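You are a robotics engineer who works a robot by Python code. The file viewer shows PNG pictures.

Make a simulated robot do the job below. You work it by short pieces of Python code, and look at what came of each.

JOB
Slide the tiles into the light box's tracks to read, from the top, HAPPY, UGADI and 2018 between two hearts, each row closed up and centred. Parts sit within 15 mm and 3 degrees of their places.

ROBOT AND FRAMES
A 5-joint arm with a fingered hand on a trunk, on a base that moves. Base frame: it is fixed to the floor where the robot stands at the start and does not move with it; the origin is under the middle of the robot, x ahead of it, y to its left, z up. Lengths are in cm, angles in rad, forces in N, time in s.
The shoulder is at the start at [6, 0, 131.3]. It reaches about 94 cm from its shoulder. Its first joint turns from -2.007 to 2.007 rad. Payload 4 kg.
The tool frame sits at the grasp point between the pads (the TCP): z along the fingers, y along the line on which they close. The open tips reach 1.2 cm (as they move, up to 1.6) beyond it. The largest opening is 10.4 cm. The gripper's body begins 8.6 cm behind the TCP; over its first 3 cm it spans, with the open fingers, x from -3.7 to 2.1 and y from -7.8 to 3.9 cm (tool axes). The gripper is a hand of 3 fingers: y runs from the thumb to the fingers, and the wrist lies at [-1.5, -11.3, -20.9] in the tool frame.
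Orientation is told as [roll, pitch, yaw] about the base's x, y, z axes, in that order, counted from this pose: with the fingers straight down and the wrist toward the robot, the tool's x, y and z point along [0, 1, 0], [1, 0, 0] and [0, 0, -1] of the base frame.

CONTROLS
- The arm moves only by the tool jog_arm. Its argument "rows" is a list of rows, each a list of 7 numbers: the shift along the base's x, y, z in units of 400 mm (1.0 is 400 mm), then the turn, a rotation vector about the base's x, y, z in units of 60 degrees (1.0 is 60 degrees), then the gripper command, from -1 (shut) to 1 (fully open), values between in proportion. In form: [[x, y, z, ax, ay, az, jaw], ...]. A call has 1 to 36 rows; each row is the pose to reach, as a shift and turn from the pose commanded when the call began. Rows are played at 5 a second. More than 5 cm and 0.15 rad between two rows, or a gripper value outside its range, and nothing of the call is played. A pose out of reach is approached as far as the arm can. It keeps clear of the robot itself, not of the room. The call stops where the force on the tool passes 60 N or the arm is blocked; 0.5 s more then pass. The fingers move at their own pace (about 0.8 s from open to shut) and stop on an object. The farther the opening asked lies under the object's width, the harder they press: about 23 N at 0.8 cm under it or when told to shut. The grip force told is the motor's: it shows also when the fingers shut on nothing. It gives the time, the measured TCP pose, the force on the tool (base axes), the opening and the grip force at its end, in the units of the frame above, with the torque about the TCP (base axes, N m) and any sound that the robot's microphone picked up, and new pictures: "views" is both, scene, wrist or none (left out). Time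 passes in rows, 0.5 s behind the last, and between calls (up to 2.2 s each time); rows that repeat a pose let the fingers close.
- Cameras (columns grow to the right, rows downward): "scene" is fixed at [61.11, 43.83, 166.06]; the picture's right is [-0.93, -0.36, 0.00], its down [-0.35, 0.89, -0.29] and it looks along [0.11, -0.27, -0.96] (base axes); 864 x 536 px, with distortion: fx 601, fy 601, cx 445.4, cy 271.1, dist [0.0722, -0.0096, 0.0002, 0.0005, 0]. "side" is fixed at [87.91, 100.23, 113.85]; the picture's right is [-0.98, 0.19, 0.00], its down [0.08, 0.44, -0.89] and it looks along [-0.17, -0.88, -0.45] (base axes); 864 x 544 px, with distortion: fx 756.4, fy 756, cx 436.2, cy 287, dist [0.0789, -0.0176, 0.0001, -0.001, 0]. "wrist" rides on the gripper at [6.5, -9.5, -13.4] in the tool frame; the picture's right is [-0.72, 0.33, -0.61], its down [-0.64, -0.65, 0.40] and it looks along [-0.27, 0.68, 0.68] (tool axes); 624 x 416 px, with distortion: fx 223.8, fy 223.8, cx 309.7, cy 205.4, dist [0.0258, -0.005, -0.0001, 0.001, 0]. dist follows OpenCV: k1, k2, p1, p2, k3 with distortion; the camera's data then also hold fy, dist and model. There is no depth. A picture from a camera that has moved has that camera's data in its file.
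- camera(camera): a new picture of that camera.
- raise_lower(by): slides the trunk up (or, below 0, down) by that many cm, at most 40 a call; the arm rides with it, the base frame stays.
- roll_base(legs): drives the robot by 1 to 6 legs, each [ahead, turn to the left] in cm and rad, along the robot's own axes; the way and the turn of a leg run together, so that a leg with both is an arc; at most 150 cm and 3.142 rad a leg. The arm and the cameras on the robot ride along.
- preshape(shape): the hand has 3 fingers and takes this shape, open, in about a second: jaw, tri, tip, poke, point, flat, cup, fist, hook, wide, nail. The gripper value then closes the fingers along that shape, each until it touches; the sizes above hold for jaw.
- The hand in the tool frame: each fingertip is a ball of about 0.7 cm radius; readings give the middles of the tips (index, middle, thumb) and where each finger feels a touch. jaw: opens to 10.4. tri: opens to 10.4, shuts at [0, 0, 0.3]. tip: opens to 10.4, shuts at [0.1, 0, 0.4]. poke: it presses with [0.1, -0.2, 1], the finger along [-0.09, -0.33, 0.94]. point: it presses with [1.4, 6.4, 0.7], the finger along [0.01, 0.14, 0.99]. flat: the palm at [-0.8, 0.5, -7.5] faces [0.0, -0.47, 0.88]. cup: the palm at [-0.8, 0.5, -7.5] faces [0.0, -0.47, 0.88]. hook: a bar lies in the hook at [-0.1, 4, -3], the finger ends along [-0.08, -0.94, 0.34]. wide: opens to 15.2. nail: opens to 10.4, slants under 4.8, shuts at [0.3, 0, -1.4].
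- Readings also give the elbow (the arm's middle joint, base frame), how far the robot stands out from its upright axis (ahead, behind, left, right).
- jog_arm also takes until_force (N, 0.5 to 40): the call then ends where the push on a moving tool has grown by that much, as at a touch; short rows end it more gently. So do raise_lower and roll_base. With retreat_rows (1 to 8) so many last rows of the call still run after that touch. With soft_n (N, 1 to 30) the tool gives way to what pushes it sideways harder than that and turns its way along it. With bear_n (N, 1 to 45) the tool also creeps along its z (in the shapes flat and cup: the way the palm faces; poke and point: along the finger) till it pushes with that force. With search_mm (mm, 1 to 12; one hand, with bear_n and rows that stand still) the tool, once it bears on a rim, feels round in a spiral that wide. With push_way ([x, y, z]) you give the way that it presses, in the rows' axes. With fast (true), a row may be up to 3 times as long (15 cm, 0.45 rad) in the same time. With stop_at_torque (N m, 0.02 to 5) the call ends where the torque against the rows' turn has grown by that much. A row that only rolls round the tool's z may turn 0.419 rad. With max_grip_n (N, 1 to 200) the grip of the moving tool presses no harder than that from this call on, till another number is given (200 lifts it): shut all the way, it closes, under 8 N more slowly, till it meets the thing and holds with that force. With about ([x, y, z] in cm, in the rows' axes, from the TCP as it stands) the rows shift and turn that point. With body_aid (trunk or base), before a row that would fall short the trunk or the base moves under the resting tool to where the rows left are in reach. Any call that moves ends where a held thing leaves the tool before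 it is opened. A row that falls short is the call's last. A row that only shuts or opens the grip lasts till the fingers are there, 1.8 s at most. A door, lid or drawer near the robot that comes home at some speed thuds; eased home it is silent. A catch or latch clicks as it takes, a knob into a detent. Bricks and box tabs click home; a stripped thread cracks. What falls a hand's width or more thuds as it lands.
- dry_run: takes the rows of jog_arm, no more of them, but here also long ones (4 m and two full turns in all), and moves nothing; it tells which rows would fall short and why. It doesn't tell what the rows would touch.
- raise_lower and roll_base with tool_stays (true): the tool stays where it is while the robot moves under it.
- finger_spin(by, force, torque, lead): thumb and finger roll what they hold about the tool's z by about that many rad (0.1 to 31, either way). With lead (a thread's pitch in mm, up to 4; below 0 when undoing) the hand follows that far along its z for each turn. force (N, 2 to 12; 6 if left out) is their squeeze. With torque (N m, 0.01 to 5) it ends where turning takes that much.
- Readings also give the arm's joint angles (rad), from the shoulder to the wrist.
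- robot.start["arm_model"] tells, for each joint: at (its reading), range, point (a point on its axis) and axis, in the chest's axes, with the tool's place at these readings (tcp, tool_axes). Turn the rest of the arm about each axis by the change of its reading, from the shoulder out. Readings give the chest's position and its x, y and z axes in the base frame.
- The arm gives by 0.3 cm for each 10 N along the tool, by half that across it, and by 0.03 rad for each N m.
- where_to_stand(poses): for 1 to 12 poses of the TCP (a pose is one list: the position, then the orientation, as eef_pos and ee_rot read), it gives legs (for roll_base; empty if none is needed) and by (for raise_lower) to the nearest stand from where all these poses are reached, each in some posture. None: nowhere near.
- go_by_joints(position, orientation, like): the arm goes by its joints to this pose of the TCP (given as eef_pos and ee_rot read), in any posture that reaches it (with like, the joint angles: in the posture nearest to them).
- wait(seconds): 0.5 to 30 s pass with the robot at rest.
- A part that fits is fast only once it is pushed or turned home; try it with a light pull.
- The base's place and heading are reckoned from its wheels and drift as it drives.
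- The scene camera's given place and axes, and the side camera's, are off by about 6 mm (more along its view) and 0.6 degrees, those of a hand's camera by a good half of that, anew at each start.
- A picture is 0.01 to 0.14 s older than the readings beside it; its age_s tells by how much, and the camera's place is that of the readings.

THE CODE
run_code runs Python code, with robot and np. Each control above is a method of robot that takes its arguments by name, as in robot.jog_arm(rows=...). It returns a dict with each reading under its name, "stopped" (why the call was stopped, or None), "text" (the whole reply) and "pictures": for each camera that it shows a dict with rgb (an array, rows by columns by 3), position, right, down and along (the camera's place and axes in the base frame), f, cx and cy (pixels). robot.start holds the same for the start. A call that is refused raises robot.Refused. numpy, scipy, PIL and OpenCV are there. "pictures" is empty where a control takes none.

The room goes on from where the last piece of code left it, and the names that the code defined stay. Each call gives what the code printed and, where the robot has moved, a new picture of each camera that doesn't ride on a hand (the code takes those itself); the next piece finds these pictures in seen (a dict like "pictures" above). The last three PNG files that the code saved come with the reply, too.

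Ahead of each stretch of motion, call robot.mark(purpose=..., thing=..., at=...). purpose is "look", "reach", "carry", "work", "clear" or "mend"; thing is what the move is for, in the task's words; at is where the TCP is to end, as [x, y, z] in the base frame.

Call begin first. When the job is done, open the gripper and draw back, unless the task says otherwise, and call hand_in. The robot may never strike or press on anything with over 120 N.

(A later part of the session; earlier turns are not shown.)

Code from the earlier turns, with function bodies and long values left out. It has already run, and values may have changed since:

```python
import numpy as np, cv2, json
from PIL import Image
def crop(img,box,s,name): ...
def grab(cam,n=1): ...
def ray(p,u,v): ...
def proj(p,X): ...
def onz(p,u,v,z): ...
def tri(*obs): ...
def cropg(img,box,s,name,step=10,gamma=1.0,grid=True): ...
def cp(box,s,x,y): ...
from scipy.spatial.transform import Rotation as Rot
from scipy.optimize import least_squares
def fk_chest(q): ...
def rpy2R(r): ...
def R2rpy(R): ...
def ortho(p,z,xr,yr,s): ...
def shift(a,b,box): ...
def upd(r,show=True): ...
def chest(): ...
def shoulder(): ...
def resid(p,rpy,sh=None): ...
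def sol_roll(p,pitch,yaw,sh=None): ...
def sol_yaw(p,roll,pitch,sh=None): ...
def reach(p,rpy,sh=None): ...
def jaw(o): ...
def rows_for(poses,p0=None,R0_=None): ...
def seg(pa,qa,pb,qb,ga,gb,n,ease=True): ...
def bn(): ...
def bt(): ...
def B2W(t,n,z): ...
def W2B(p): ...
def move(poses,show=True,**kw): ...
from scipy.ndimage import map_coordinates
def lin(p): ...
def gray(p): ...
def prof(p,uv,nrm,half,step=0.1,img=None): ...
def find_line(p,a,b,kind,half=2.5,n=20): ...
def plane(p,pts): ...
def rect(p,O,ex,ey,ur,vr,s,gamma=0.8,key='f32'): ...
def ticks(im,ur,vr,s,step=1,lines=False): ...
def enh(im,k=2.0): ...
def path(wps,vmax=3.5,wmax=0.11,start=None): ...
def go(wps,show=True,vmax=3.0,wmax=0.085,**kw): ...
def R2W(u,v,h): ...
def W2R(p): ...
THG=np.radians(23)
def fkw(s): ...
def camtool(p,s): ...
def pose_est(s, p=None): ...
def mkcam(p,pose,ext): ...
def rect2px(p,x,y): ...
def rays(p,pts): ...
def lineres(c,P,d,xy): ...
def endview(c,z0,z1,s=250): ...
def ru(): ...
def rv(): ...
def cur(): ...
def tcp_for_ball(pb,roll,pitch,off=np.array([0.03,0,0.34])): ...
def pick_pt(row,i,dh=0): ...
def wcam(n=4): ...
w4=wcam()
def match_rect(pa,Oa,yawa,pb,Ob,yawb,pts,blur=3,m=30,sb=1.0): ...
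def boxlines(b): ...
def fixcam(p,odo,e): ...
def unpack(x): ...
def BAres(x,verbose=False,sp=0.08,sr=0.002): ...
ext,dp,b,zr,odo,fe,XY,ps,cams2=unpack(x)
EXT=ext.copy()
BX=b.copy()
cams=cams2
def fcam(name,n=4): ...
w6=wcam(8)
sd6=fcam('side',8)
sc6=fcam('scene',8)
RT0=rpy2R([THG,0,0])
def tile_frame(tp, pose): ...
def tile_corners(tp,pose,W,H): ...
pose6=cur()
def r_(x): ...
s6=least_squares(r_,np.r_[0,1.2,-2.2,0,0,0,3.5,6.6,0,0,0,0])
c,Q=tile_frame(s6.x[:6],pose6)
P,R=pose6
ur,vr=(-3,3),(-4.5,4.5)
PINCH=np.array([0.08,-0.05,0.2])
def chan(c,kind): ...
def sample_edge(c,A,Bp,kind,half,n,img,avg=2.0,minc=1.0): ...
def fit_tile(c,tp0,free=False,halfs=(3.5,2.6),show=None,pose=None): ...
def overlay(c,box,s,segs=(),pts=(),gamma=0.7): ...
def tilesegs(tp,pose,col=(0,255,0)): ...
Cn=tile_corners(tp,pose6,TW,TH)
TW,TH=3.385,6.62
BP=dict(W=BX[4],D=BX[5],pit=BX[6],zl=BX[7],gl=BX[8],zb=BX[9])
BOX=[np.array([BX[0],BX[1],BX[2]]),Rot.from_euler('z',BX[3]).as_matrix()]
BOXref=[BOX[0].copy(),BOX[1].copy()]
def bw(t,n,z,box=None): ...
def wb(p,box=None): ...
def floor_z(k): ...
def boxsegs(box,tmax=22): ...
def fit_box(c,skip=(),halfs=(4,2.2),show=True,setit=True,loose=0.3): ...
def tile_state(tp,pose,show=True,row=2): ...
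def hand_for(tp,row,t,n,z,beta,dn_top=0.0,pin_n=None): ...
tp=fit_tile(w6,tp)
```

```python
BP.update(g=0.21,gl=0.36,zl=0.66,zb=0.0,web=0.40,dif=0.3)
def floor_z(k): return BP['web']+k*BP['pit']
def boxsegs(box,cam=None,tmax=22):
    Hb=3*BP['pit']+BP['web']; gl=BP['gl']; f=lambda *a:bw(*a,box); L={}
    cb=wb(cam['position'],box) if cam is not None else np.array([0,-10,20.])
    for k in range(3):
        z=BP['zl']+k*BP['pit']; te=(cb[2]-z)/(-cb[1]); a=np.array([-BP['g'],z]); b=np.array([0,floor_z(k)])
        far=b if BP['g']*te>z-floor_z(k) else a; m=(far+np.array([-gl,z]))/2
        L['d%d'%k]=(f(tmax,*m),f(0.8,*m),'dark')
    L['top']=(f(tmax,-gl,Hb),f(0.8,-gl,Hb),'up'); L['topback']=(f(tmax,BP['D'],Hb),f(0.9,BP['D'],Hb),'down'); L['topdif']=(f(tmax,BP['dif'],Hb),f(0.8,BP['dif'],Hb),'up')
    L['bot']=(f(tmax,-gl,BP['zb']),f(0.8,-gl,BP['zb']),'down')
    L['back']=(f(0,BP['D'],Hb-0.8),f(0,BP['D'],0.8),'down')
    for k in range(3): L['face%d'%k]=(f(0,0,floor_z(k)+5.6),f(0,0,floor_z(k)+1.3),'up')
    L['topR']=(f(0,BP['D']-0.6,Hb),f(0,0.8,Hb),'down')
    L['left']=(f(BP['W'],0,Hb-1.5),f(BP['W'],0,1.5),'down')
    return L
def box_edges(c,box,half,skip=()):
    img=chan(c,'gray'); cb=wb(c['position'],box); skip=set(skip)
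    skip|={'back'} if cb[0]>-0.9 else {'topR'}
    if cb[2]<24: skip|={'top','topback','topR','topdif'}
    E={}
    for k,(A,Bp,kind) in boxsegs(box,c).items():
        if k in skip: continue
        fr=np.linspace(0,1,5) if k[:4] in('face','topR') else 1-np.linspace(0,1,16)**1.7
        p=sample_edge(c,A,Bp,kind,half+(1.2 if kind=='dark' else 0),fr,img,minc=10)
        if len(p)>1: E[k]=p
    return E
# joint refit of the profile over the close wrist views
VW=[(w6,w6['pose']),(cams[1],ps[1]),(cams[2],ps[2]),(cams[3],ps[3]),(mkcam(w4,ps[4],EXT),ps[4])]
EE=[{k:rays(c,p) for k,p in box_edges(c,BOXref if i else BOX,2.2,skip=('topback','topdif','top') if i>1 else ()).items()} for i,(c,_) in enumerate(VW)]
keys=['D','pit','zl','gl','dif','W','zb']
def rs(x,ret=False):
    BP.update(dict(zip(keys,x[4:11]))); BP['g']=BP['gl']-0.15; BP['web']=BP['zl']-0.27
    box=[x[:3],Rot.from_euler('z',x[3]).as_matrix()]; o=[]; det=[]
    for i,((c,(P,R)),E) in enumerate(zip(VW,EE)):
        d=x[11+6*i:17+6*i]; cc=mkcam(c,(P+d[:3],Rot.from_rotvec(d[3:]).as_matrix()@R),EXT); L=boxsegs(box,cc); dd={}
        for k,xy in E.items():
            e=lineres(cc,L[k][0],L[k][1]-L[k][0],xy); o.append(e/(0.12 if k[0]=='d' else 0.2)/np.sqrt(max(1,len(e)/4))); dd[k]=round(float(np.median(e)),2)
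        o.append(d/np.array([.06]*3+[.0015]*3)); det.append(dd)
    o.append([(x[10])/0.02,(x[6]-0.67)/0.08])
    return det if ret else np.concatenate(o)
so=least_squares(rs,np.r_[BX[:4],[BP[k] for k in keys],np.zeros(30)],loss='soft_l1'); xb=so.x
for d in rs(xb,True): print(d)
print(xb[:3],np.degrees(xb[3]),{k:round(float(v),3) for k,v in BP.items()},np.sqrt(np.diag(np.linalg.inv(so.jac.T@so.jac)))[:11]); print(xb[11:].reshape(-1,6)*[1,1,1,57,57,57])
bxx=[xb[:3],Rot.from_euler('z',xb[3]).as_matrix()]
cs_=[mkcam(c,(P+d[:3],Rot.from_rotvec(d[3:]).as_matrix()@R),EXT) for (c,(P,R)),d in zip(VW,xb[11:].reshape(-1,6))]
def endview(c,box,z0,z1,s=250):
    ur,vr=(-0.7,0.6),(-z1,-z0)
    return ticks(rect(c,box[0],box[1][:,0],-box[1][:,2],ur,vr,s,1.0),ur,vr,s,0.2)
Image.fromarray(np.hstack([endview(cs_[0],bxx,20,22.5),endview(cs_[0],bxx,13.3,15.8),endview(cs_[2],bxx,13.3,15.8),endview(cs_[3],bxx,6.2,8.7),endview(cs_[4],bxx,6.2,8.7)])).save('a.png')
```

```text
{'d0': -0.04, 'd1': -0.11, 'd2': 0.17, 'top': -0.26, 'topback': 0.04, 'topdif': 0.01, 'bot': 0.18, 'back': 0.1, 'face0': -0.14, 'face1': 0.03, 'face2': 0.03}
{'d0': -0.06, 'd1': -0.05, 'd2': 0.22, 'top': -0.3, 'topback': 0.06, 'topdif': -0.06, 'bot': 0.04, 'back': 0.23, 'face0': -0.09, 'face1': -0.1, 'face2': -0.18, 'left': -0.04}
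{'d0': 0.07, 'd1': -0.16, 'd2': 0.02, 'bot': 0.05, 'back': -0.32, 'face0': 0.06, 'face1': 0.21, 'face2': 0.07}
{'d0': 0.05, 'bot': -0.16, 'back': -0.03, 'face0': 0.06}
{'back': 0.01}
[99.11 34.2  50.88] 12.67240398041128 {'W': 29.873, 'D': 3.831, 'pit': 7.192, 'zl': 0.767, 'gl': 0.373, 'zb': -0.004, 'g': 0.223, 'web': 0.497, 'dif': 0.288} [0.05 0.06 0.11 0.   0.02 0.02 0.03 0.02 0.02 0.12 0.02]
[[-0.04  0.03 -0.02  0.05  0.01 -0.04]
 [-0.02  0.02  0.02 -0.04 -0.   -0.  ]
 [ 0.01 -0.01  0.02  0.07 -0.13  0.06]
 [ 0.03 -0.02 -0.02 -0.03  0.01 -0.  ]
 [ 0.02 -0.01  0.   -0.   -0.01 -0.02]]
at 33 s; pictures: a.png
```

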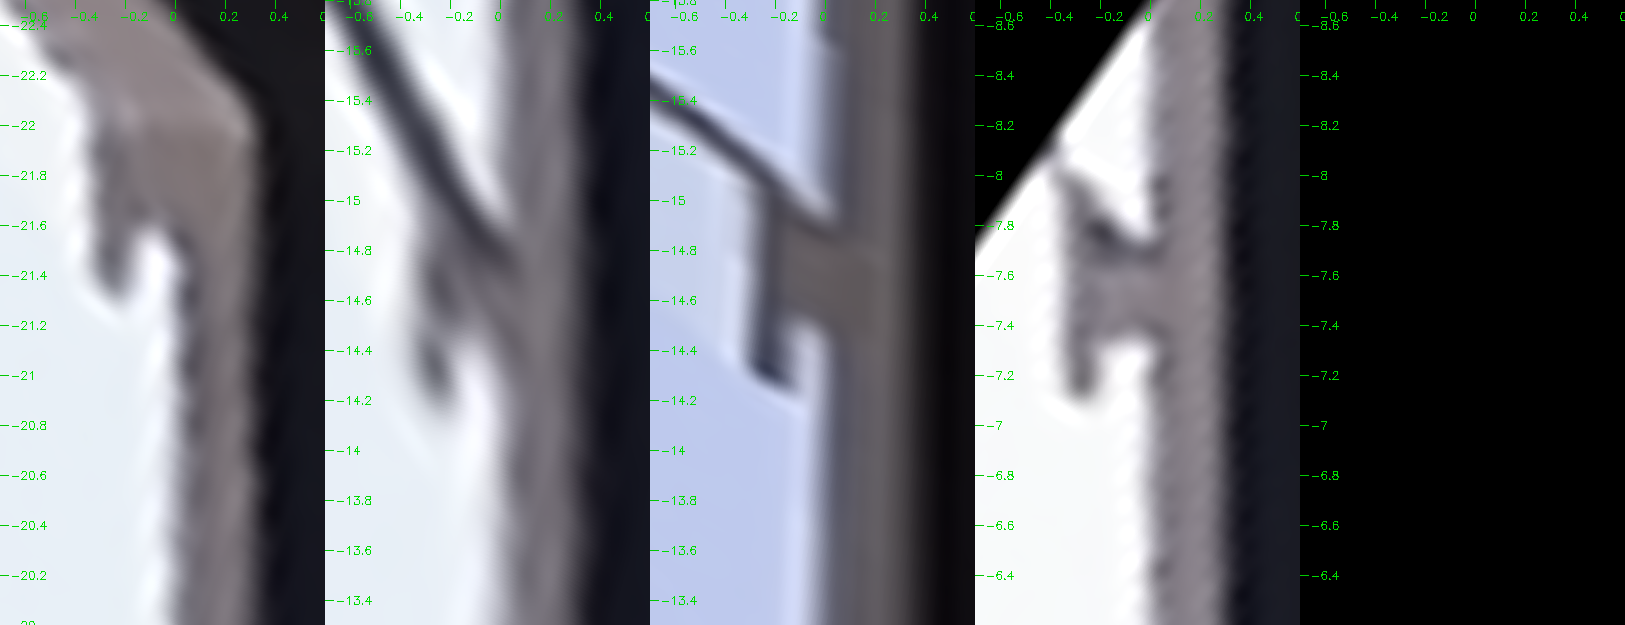

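```python
BOXref=[bxx[0].copy(),bxx[1].copy()]; BY=xb[3]; BO=np.array([xb[0],xb[1],0]); ZT=xb[2]
def fit_box(c,skip=(),halfs=(4,2.2),show=True,setit=True,loose=0.3):
    O0,Q0=BOXref[0].copy(),BOXref[1].copy(); piv=np.array([0,0,14.])
    def mk(x):
        Q=Q0@Rot.from_rotvec(x[3:]).as_matrix(); return [O0+Q0@piv+Q0@x[:3]-Q@piv,Q]
    x=np.zeros(6)
    for half in halfs:
        E=box_edges(c,mk(x),half,skip); Er={k:rays(c,p) for k,p in E.items()}
        def f(x,ret=False):
            L=boxsegs(mk(x),c); o={k:lineres(c,L[k][0],L[k][1]-L[k][0],xy) for k,xy in Er.items()}
            if ret: return o
            return np.concatenate([e/(0.15 if k[0]=='d' else 0.25)/np.sqrt(max(1,len(e)/4)) for k,e in o.items()]+[x/np.array([loose,loose,0.06,0.0018,0.0018,0.01])])
        so=least_squares(f,x,loss='soft_l1'); x=so.x
    box=mk(x); c['bpts']=np.vstack(list(E.values())); c['box']=box; c['bx']=x
    res={k:round(float(np.median(e)),2) for k,e in f(x,True).items()}
    if show: print('box: dn %.2f dt %.2f dz %.2f rot'%tuple(x[:3]),np.degrees(x[3:]),'bad:',{k:v for k,v in res.items() if abs(v)>0.33})
    if setit: BOX[:]=box
    return box
fit_box(w6)
def closeup(c,tp,name=None,row=2,s=9):
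    u,v=proj(c,tile_corners(tp,c['pose'],TW,TH).mean(0))[0].astype(int); box=(u-50,v-45,u+40,v+50)
    a=overlay(c,box,s,gamma=0.9); 
    b=overlay(c,box,s,tilesegs(tp,c['pose'])+[(bw(0,0,floor_z(row)),bw(0,0,floor_z(row)+6.8),(255,0,255)),(bw(0,0,floor_z(row)),bw(3,0,floor_z(row)),(255,0,255))],c.get('tpts',()),0.9)
    im=np.hstack([a,b])
    if name: Image.fromarray(im).save(name)
    return im
def fixedviews(name,row=2):
    s_=fcam('scene',6); d_=fcam('side',4); P_=bw(0,0,floor_z(row)+3.3)
    u,v=proj(s_,P_)[0].astype(int); a=cropg(s_['rgb'],(u-30,v-40,u+30,v+30),12,None,gamma=0.8)
    u,v=proj(d_,bw(0,0,22))[0].astype(int); b=cropg(d_['rgb'],(u-30,v-40,u+30,v+30),12,None,gamma=0.7)
    Image.fromarray(np.hstack([a,b])).save(name); return s_,d_
hA=hand_for(tp,2,-0.5,-0.35,0.55,7)
go([(*hA,-1,6)],max_grip_n=3)
c=wcam(6); tp=fit_tile(c,tp); fit_box(c); tile_state(tp,c['pose']); closeup(c,tp,'a.png'); sA=fixedviews('b.png'); cA=c
Cn=tile_corners(tp,c['pose'],TW,TH); print(proj(sA[0],Cn),proj(sA[1],Cn))
```

```text
box: dn 0.02 dt -0.04 dz 0.01 rot [-0.04 -0.    0.06] bad: {}
t 34.5 p [99.46, 30.21, 71.26] rpy [0.541, -0.021, 0.089] F [-0.5, 0.6, 0.1] open 0.5 grip 3.4 chestz 82.43 ['touch: [[0.05, 0.02, 0.26], -, [0.05, -0.12, 0.26]]', "joints allow a turn about the tool's z of: [0.0, 0.0]"]
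   err [-0.18  0.04  0.12] [ 0.29 -0.26  0.06] tips [[0.08, 0.55, 0.3], [-0.92, -0.3, -5.41], [0.07, -0.76, 0.18]] box [-3.97 -0.53 71.26]
tile: in-plane -2.0 tilt 3.5 yaw 5.7 | pinch 0.62 from right, 1.48 from top | rms 0.13 n [9, 5, 8, 8] 
box: dn -0.02 dt 0.00 dz 0.05 rot [ 0.08 -0.06  0.03] bad: {}
  BL [-0.5  -0.52  0.53] TL [-1.17 -0.37  7.11] pinch [-3.76 -0.49  5.36] beta 5.8 toe-out -1.6
[[255.22 321.61]
 [261.4  301.73]
 [267.18 334.44]
 [272.84 315.56]] [[219.81 374.66]
 [214.77 360.63]
 [230.92 432.96]
 [225.67 417.18]]
at 34 s; pictures: scene, side, a.png, b.png
```

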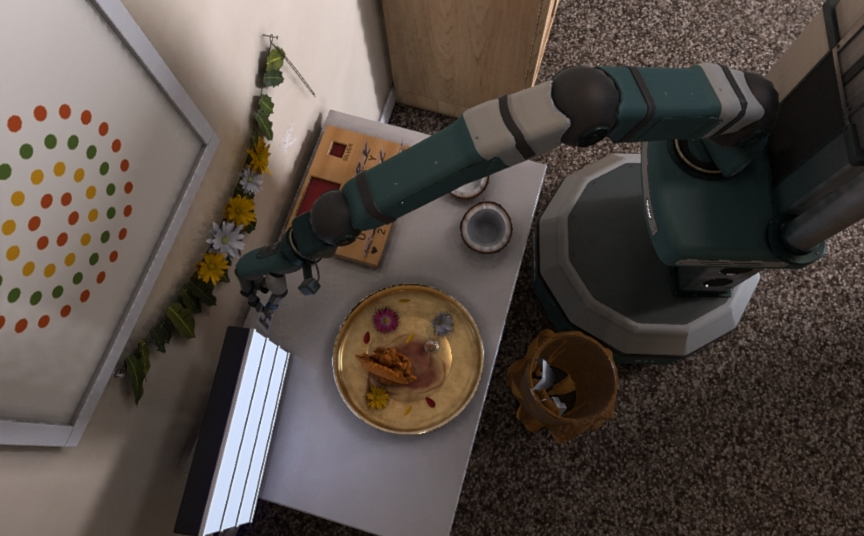

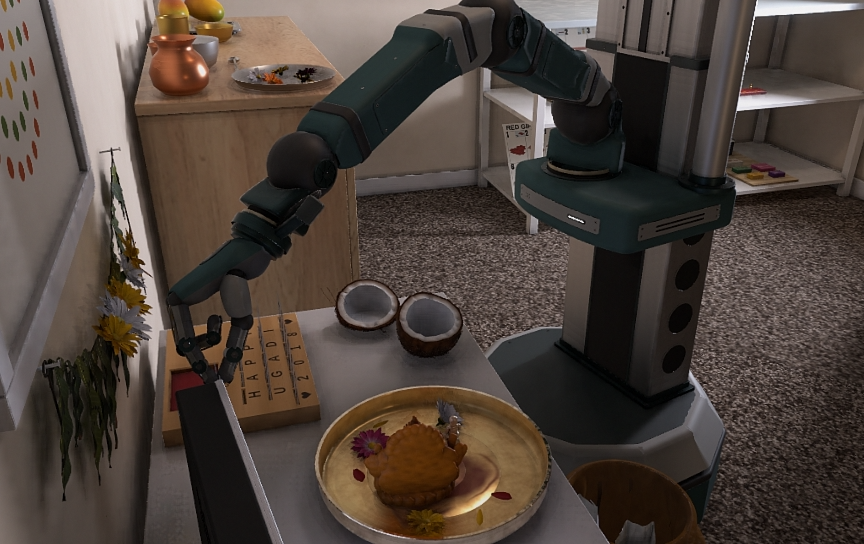

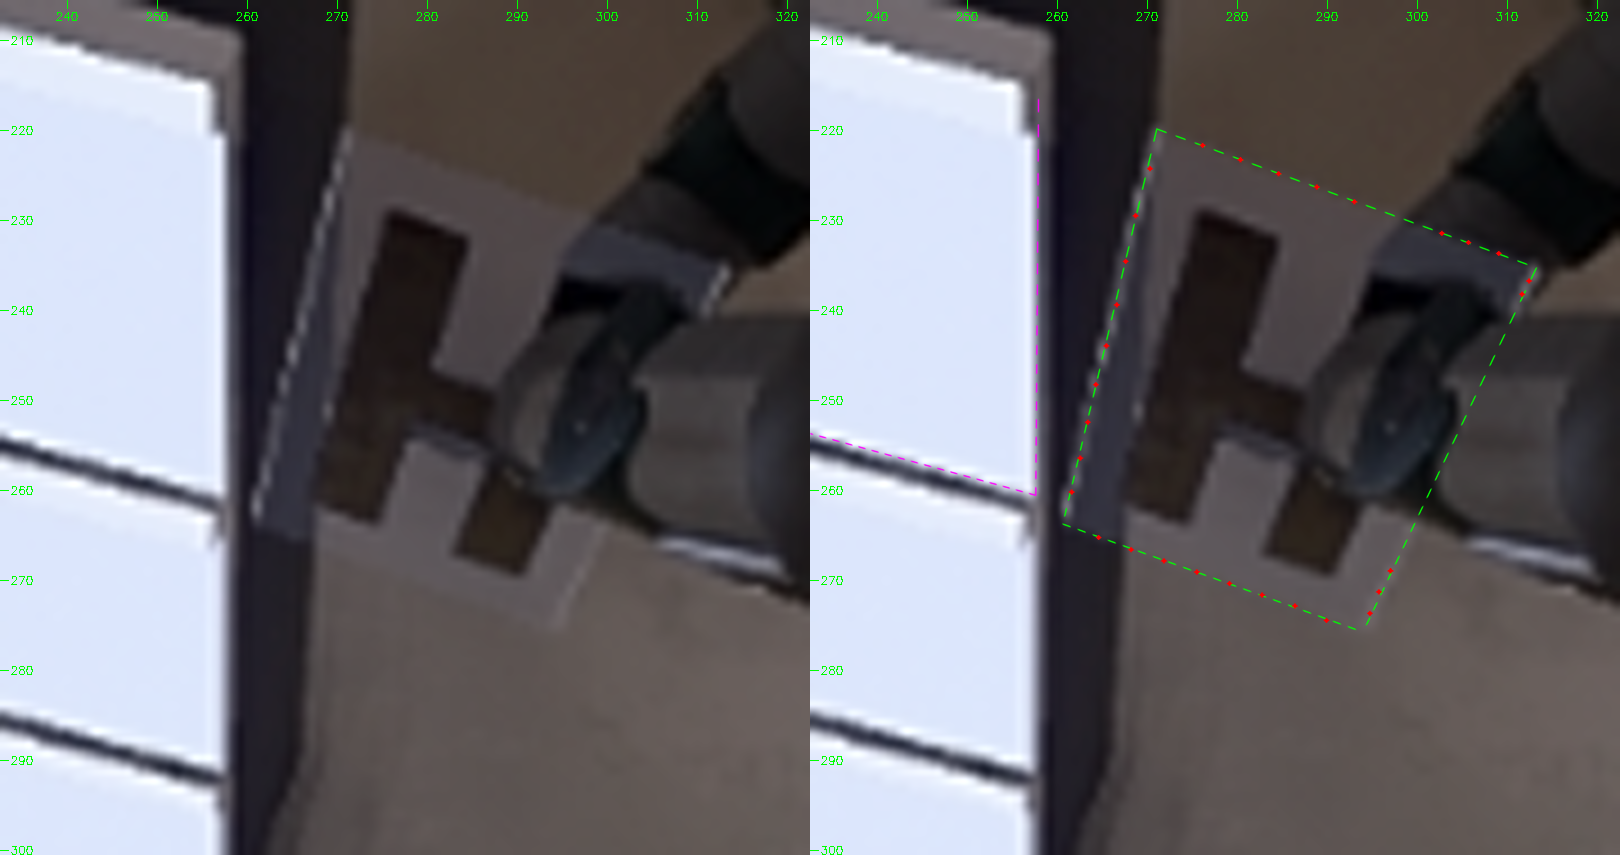

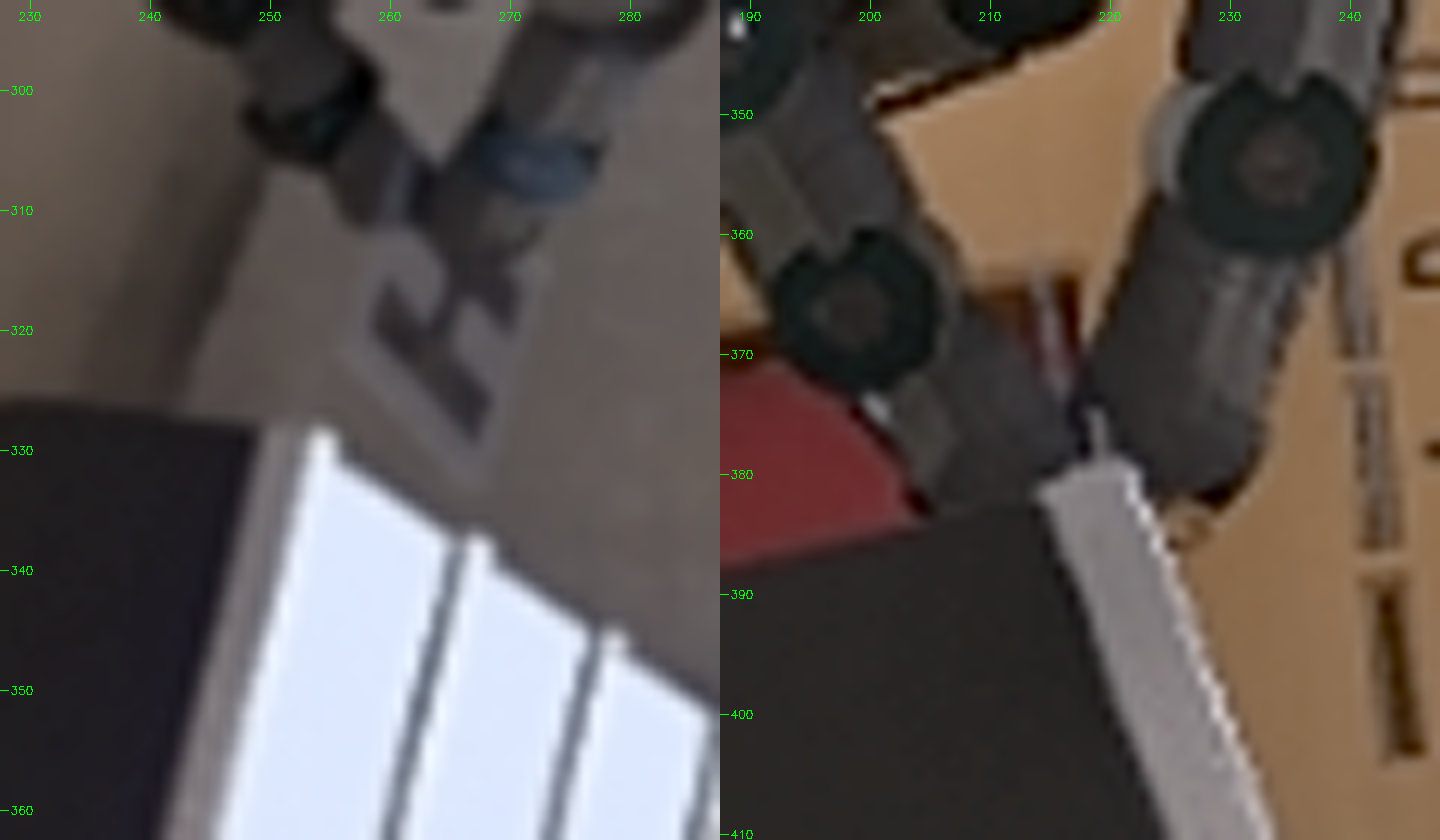

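```python
s_,d_=sA; Hb=3*BP['pit']+BP['web']
def cam_offset(cam,segs,half=2.5):
    img=chan(cam,'gray'); A=[];b=[]
    for P0,P1,kind,n in segs:
        p=sample_edge(cam,P0,P1,kind,half,n,img,1.5,5); uv=proj(cam,[P0,P1]); d=(uv[1]-uv[0])/np.linalg.norm(uv[1]-uv[0]); nr=np.array([-d[1],d[0]])
        e=(p-uv[0])@nr; print(kind,np.round(e,2),nr); A.append(nr); b.append(np.median(e))
    return np.linalg.lstsq(np.array(A),np.array(b),rcond=None)[0]
off=cam_offset(d_,[(bw(0.7,BP['dif'],Hb),bw(4,BP['dif'],Hb),'down',4),(bw(0.7,-BP['gl'],Hb),bw(4,-BP['gl'],Hb),'up',4),(bw(0,3.2,Hb),bw(0,1.6,Hb),'down',4)]); print('side off',off)
print(proj(d_,Cn)+off)
g=chan(d_,'blue')
for y in (364,366,368,370,375,376,377): print(y,np.round(g[y,211:224]).astype(int))
off2=cam_offset(s_,[(bw(0.7,BP['dif'],Hb),bw(4,BP['dif'],Hb),'down',4),(bw(0.7,-0.29,BP['zl']+2*BP['pit']),bw(4,-0.29,BP['zl']+2*BP['pit']),'dark',4),(bw(0,3.2,Hb),bw(0,1.0,Hb),'down',4)],3); print('scene off',off2)
s2=dict(s_); s2['cx']=s_['cx']+off2[0]; s2['cy']=s_['cy']+off2[1]
cc,Q=tile_frame(tp,c['pose']); Hs=[(-1.17,2.5),(-1.17,-2.5),(-0.42,-2.5),(-0.42,2.5)]; Hp=[cc-Q[:,1]*a+Q[:,2]*b for a,b in Hs]
Image.fromarray(overlay(s2,(245,300,285,345),22,tilesegs(tp,c['pose'])+[(Hp[i],Hp[(i+1)%4],(255,0,0)) for i in range(4)],gamma=0.6)).save('a.png')
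```

```text
down [0.56 0.39 0.69 0.56] [-0.94  0.35]
up [-0.4  -0.47 -0.17 -0.27] [-0.93  0.36]
down [-0.38 -0.4  -0.33 -0.26] [0.23 0.97]
side off [-0.24 -0.31]
[[219.57 374.35]
 [214.53 360.32]
 [230.68 432.65]
 [225.44 416.87]]
364 [28 26 30 42 30  9 10 39 54 40 10 11 16]
366 [ 9  8  8 24 32  8  9 50 47 13 12 16 18]
368 [16 15 11 25 47 23 12 49 27 14 16 18 20]
370 [26 27 23 22 38 31 16 20 18 18 19 19 20]
375 [26 28 29 28 25 23 14 26 41 21 18 20 21]
376 [24 25 26 27 26 24 16 23 52 29 19 20 21]
377 [23 22 24 27 28 27 20 21 52 34 18 19 21]
down [-0.36 -0.45 -0.41 -0.38] [-0.97 -0.24]
dark [-0.3  -0.26 -0.19 -0.26] [-0.97 -0.23]
down [-0.23 -0.26 -0.21 -0.12] [-0.13  0.99]
scene off [ 0.38 -0.17]
at 34 s; pictures: a.png
```

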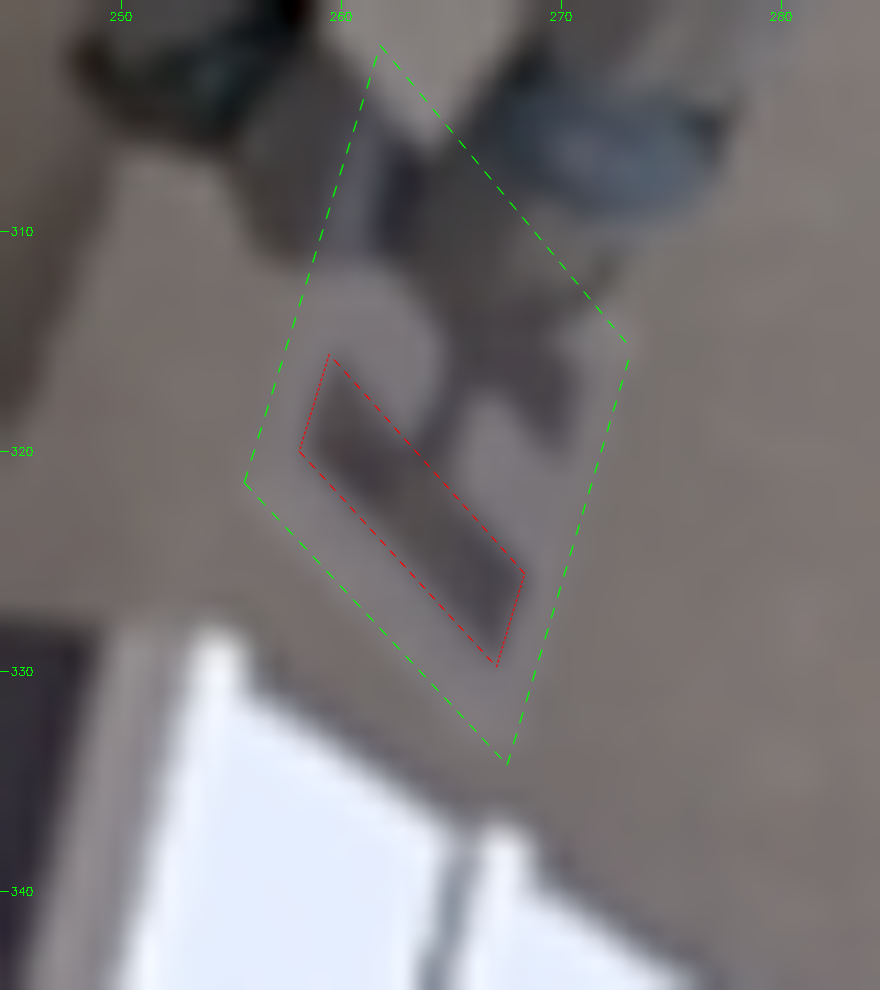

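```python
def check(tp0,row=2,name='a.png',n=5):
    c=wcam(n); tp=fit_tile(c,tp0); fit_box(c); s=tile_state(tp,c['pose'],row=row)
    if name: closeup(c,tp,name,row)
    return c,tp,s
tpA=tp.copy()
robot.mark(purpose='work',thing='slide tile H into the top track',at=bw(-0.9,-0.1,floor_z(2)+5.2).tolist())
go([(*hand_for(tp,2,0.35,-0.35,0.55,7),-1,2),(*hand_for(tp,2,0.45,-0.05,0.5,7),-1,2)])
c,tp,s=check(tp); tile_state(tpA,c['pose']); sB=fixedviews('b.png'); cB=c
```

```text
t 35.6 p [99.82, 30.98, 71.07] rpy [0.561, -0.037, 0.087] F [0.1, -0.5, -0.7] open 0.4 grip 3.0 chestz 82.43 ['touch: [[0.16, -0.06, 0.31], -, [0.09, -0.09, 0.34]]', "joints allow a turn about the tool's z of: [0.0, 0.0]"]
   err [ 0.16 -0.17 -0.13] [-0.24  0.26 -0.  ] tips [[0.08, 0.55, 0.3], [-0.92, -0.3, -5.41], [-0.05, -0.77, 0.25]] box [-3.3  -0.01 71.07]
tile: in-plane -2.8 tilt 3.8 yaw 7.1 | pinch 0.60 from right, 1.46 from top | rms 0.73 n [9, 5, 8, 8] 
box: dn 0.06 dt -0.06 dz 0.06 rot [ 0.02 -0.05  0.01] bad: {}
  BL [ 0.33 -0.16  0.34] TL [-0.37 -0.1   6.92] pinch [-2.98 -0.12  5.18] beta 6.1 toe-out -0.1
  BL [ 0.38 -0.07  0.4 ] TL [-0.41 -0.04  6.98] pinch [-2.98 -0.12  5.18] beta 6.9 toe-out -1.5
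at 36 s; pictures: scene, side, a.png, b.png
```

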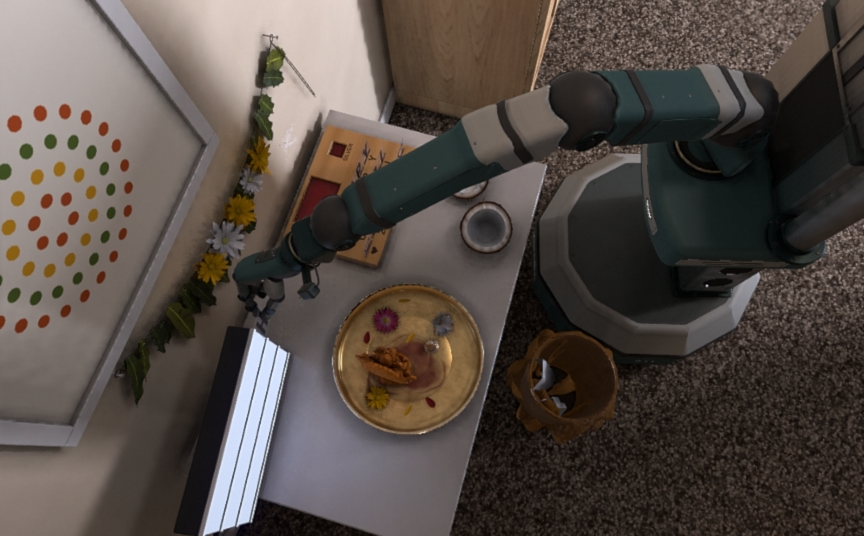

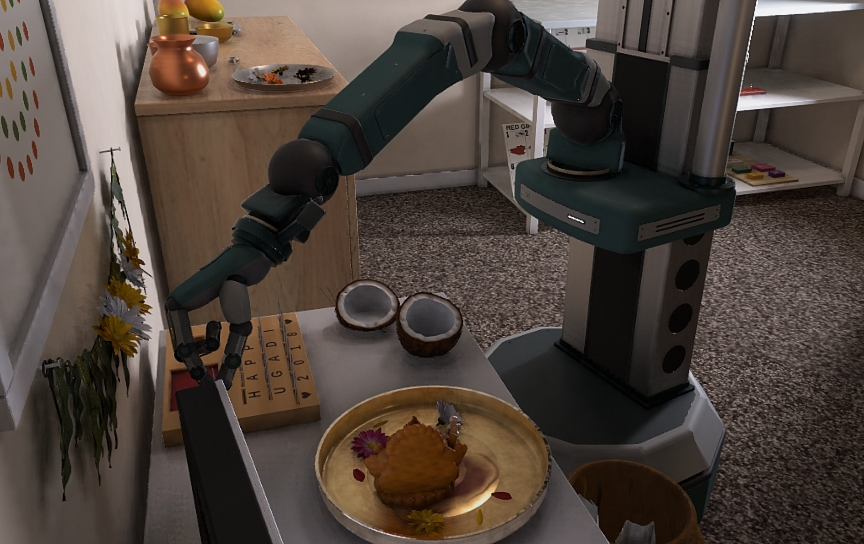

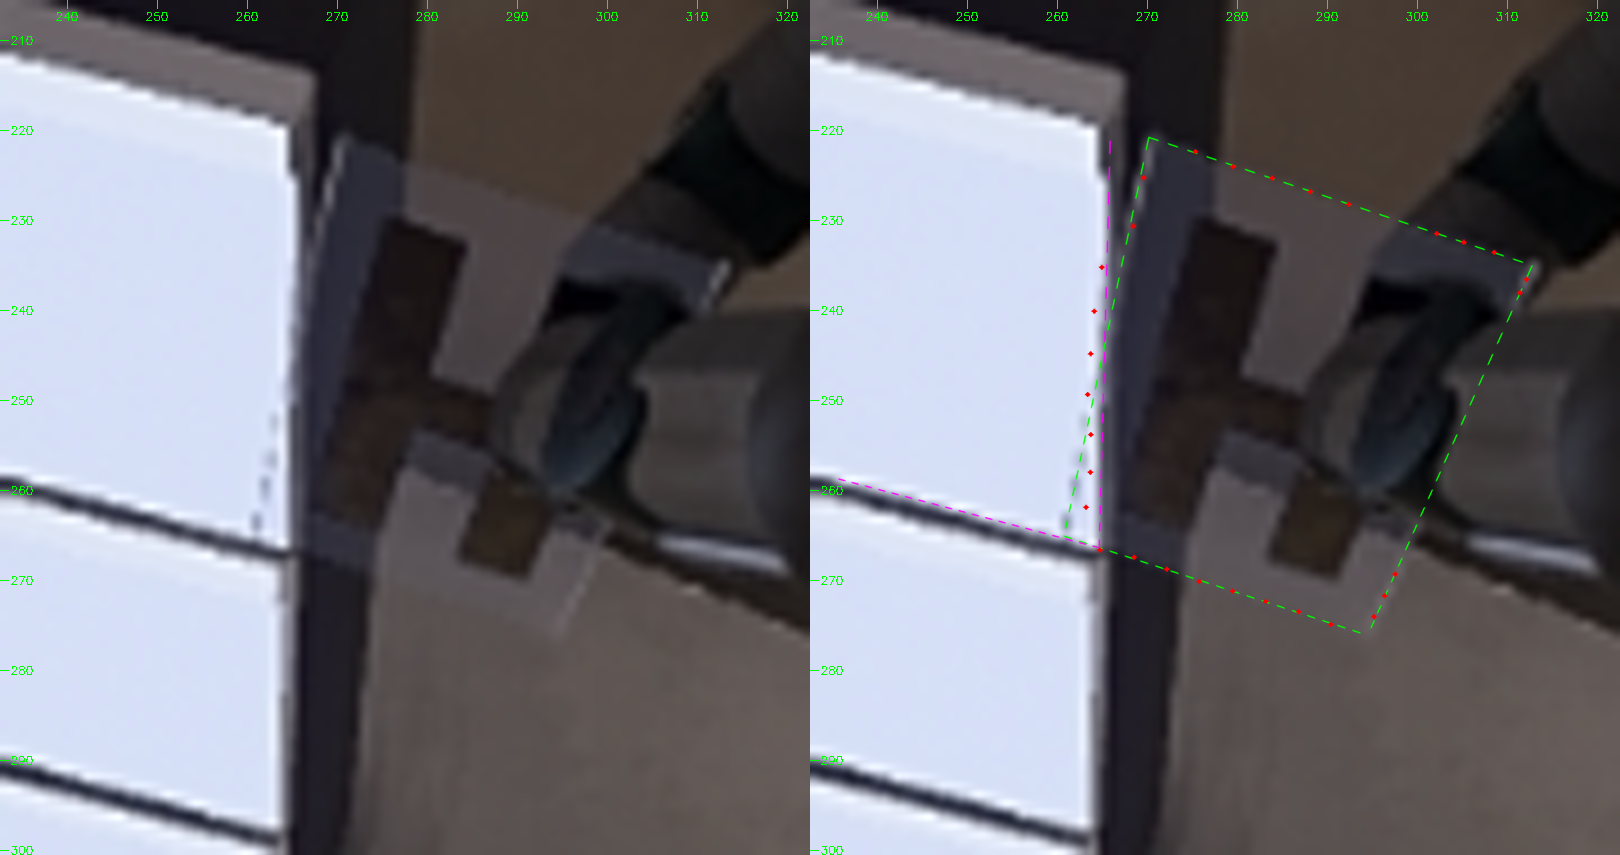

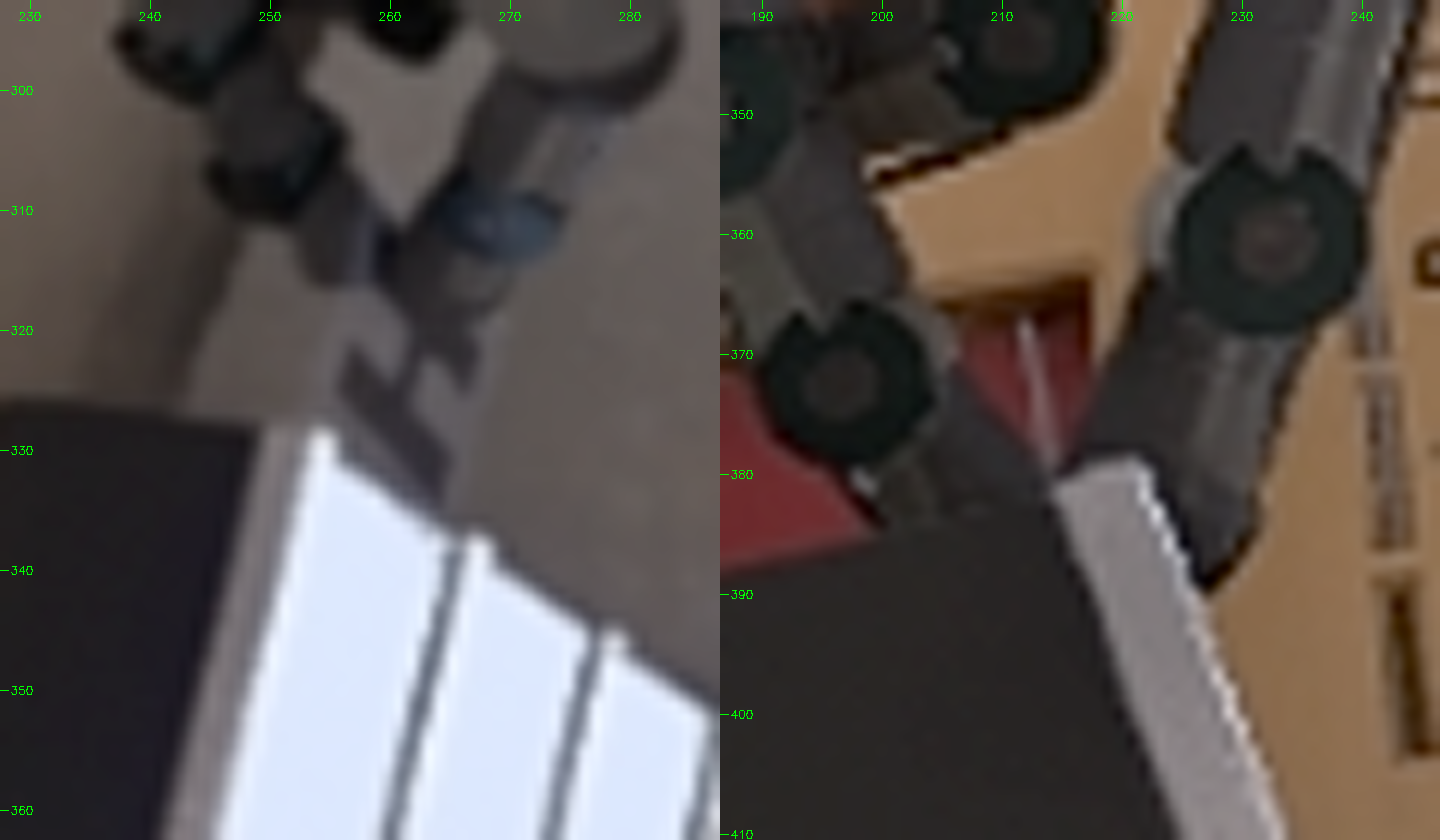

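```python
def letter_model(c,tp):
    cc,Q=tile_frame(tp,c['pose']); s=40; ur,vr=(-1.7,1.7),(-3.0,3.0)
    im=rect(c,cc,-Q[:,1],-Q[:,2],ur,vr,s,1.0)[...,2].astype(np.float32); im=np.log(cv2.GaussianBlur(im,(0,0),2.0)+8)
    gx=cv2.Sobel(im,cv2.CV_32F,1,0,ksize=5); gy=cv2.Sobel(im,cv2.CV_32F,0,1,ksize=5); m=np.hypot(gx,gy*1.6)
    U,V=np.meshgrid(ur[0]+np.arange(im.shape[1])/s,vr[0]+np.arange(im.shape[0])/s)
    ok=(np.abs(U)<1.42)&(np.abs(V)<2.75)&((U<0.05)|((V>1.5)&(U<1.3)))
    m=m*ok; pts=[]; thr=0.45*np.percentile(m[ok],99)
    for _ in range(60):
        i=np.unravel_index(np.argmax(m),m.shape)
        if m[i]<thr: break
        g=np.array([gx[i],gy[i]]); g/=np.linalg.norm(g); pts.append((U[i],V[i],*g)); m[(U-U[i])**2+((V-V[i])/1.3)**2<0.3**2]=0
    # re-measure each point in the picture itself so that the model is unbiased
    out=[]; img=chan(c,'blue')
    for u,v,a,b in pts:
        A,Bp=lseg(cc,Q,u,v,a,b); p=sample_edge(c,A,Bp,'up',2.0,[0.5],img,0.8,3)
        if len(p):
            o,d=ray(c,*p[0]); X=o+d*((cc-o)@Q[:,0])/(d@Q[:,0])-cc; out.append((-X@Q[:,1],-X@Q[:,2],a,b))
    return out
def lseg(cc,Q,u,v,a,b):
    X=cc-Q[:,1]*u-Q[:,2]*v; d=(-Q[:,1]*b+Q[:,2]*a)*0.1   # tangent such that the bright side is on the search's plus side
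    return X-d,X+d
def fit_tile(c,tp0,LM=None,halfs=(3.5,2.6),box=None,show=True):
    pose=c['pose']; img=chan(c,'blue'); tp=np.array(tp0,float)
    fe=proj(c,[bw(0,0,0,box),bw(0,0,22,box)]); fd=(fe[1]-fe[0])/np.linalg.norm(fe[1]-fe[0]); fn=np.array([-fd[1],fd[0]])
    side=lambda p:(p-fe[0])@fn     # >0: right of the face's edge
    for half in halfs:
        TL,TR,BL,BR=tile_corners(tp,pose,TW,TH); cc,Q=tile_frame(tp,pose)
        def se(A,Bp,kind,h,fr,*a,mg=3.0,**k):
            fr=[f for f in fr if side(proj(c,A+(Bp-A)*f)[0])>mg]; return sample_edge(c,A,Bp,kind,h,fr,img,*a,**k) if fr else np.zeros((0,2))
        E=[(0,2,se(TL,BL,'bright',half+0.4,np.linspace(.06,.9,9),mg=half+1.0)),(1,3,se(TR,BR,'bright',half+0.8,[.03,.06,.8,.87,.94],1.2)),
           (0,1,se(TL,TR,'up',half,[.12,.22,.32,.42,.52,.75,.82,.9],mg=4)),(2,3,se(BL,BR,'down',half-0.5,np.linspace(.12,.88,8),minc=0.7,mg=4))]
        Er=[(i,j,rays(c,p)) for i,j,p in E if len(p)]; Lr=[]; Lp=[]
        for m in (LM or []):
            A,Bp=lseg(cc,Q,*m)
            if abs(side(proj(c,(A+Bp)/2)[0]))<3: continue
            p=sample_edge(c,A,Bp,'up',half-0.3,[0.5],img,0.8,2.5)
            if len(p): Lr.append((m,rays(c,p))); Lp.append(p)
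        def f(x):
            Cn=tile_corners(x,pose,TW,TH); cc,Q=tile_frame(x,pose); o=[lineres(c,Cn[i],Cn[j]-Cn[i],xy)/0.2 for i,j,xy in Er]
            for m,xy in Lr:
                A,Bp=lseg(cc,Q,*m); o.append(lineres(c,A,Bp-A,xy)/0.3)
            o.append([Q[:,0]@(pose[0]+pose[1]@PINCH-cc)/0.01]); o.append((x[3:6]-tp0[3:6])/0.2); return np.concatenate(o)
        so=least_squares(f,tp,loss='cauchy' if half==halfs[-1] else 'soft_l1'); tp=so.x
    mad=float(np.median(np.abs(so.fun[:-4]))*0.2); out=int((np.abs(so.fun[:-4])>3).sum())
    cc,Q=tile_frame(tp,pose); pin=Q.T@(pose[0]+pose[1]@PINCH-cc)
    if show: print('tile: in-plane %.1f tilt %.1f yaw %.1f | pinch %.2f from right, %.2f from top | mad %.2f out %d n'%(*np.degrees(tp[3:]),TW/2+pin[1],TH/2-pin[2],mad,out),[len(e[2]) for e in E],len(Lr))
    c['tpts']=np.vstack([e[2] for e in E]+Lp); c['tmad']=mad; c['tout']=out
    return tp
def check(tp0,row=2,name='a.png',n=5,LM=None):
    c=wcam(n); fit_box(c); tp=fit_tile(c,tp0,LM); s=tile_state(tp,c['pose'],row=row)
    if name: closeup(c,tp,name,row)
    return c,tp,s
LM=letter_model(w6,fit_tile(w6,s6.x[:6])); print(len(LM))
fit_tile(cA,tpA,LM,box=cA['box']); tp=fit_tile(cB,tpA,LM); tile_state(tp,cB['pose']); closeup(cB,tp,'b.png'); tpB=tp.copy()
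go([(*hand_for(tp,2,0.45,-0.10,0.03,6.5,0.03),-1,2)])
c,tp,s=check(tp,LM=LM); cC=c
```

```text
tile: in-plane -0.6 tilt 1.9 yaw 6.2 | pinch 0.65 from right, 1.56 from top | mad 0.06 out 0 n [9, 5, 8, 8] 0
32
tile: in-plane -1.9 tilt 3.5 yaw 5.8 | pinch 0.63 from right, 1.48 from top | mad 0.06 out 1 n [9, 5, 8, 8] 32
tile: in-plane -2.5 tilt 3.8 yaw 7.1 | pinch 0.63 from right, 1.46 from top | mad 0.06 out 2 n [1, 5, 8, 6] 31
  BL [ 0.34 -0.16  0.35] TL [-0.4  -0.1   6.93] pinch [-2.98 -0.12  5.18] beta 6.4 toe-out -0.1
t 36.6 p [99.78, 31.22, 70.81] rpy [0.565, -0.044, 0.089] F [0.2, 0.1, 0.1] open 0.4 grip 2.7 chestz 82.43 ['touch: [[0.11, -0.03, 0.29], -, [0.1, -0.04, 0.27]]', "joints allow a turn about the tool's z of: [0.0, 0.0]"]
   err [-0.    0.06  0.02] [ 0.   -0.14  0.15] tips [[0.08, 0.55, 0.3], [-0.92, -0.3, -5.41], [-0.05, -0.77, 0.25]] box [-3.06  0.   70.81]
box: dn 0.09 dt -0.01 dz 0.10 rot [ 0.03 -0.18  0.03] bad: {}
tile: in-plane 0.1 tilt 3.7 yaw 7.3 | pinch 0.64 from right, 1.49 from top | mad 0.05 out 1 n [0, 5, 8, 6] 27
  BL [ 0.68 -0.14  0.2 ] TL [-0.36 -0.12  6.74] pinch [-2.84 -0.11  4.84] beta 9.1 toe-out 0.2
at 37 s; pictures: scene, side, b.png, a.png
```

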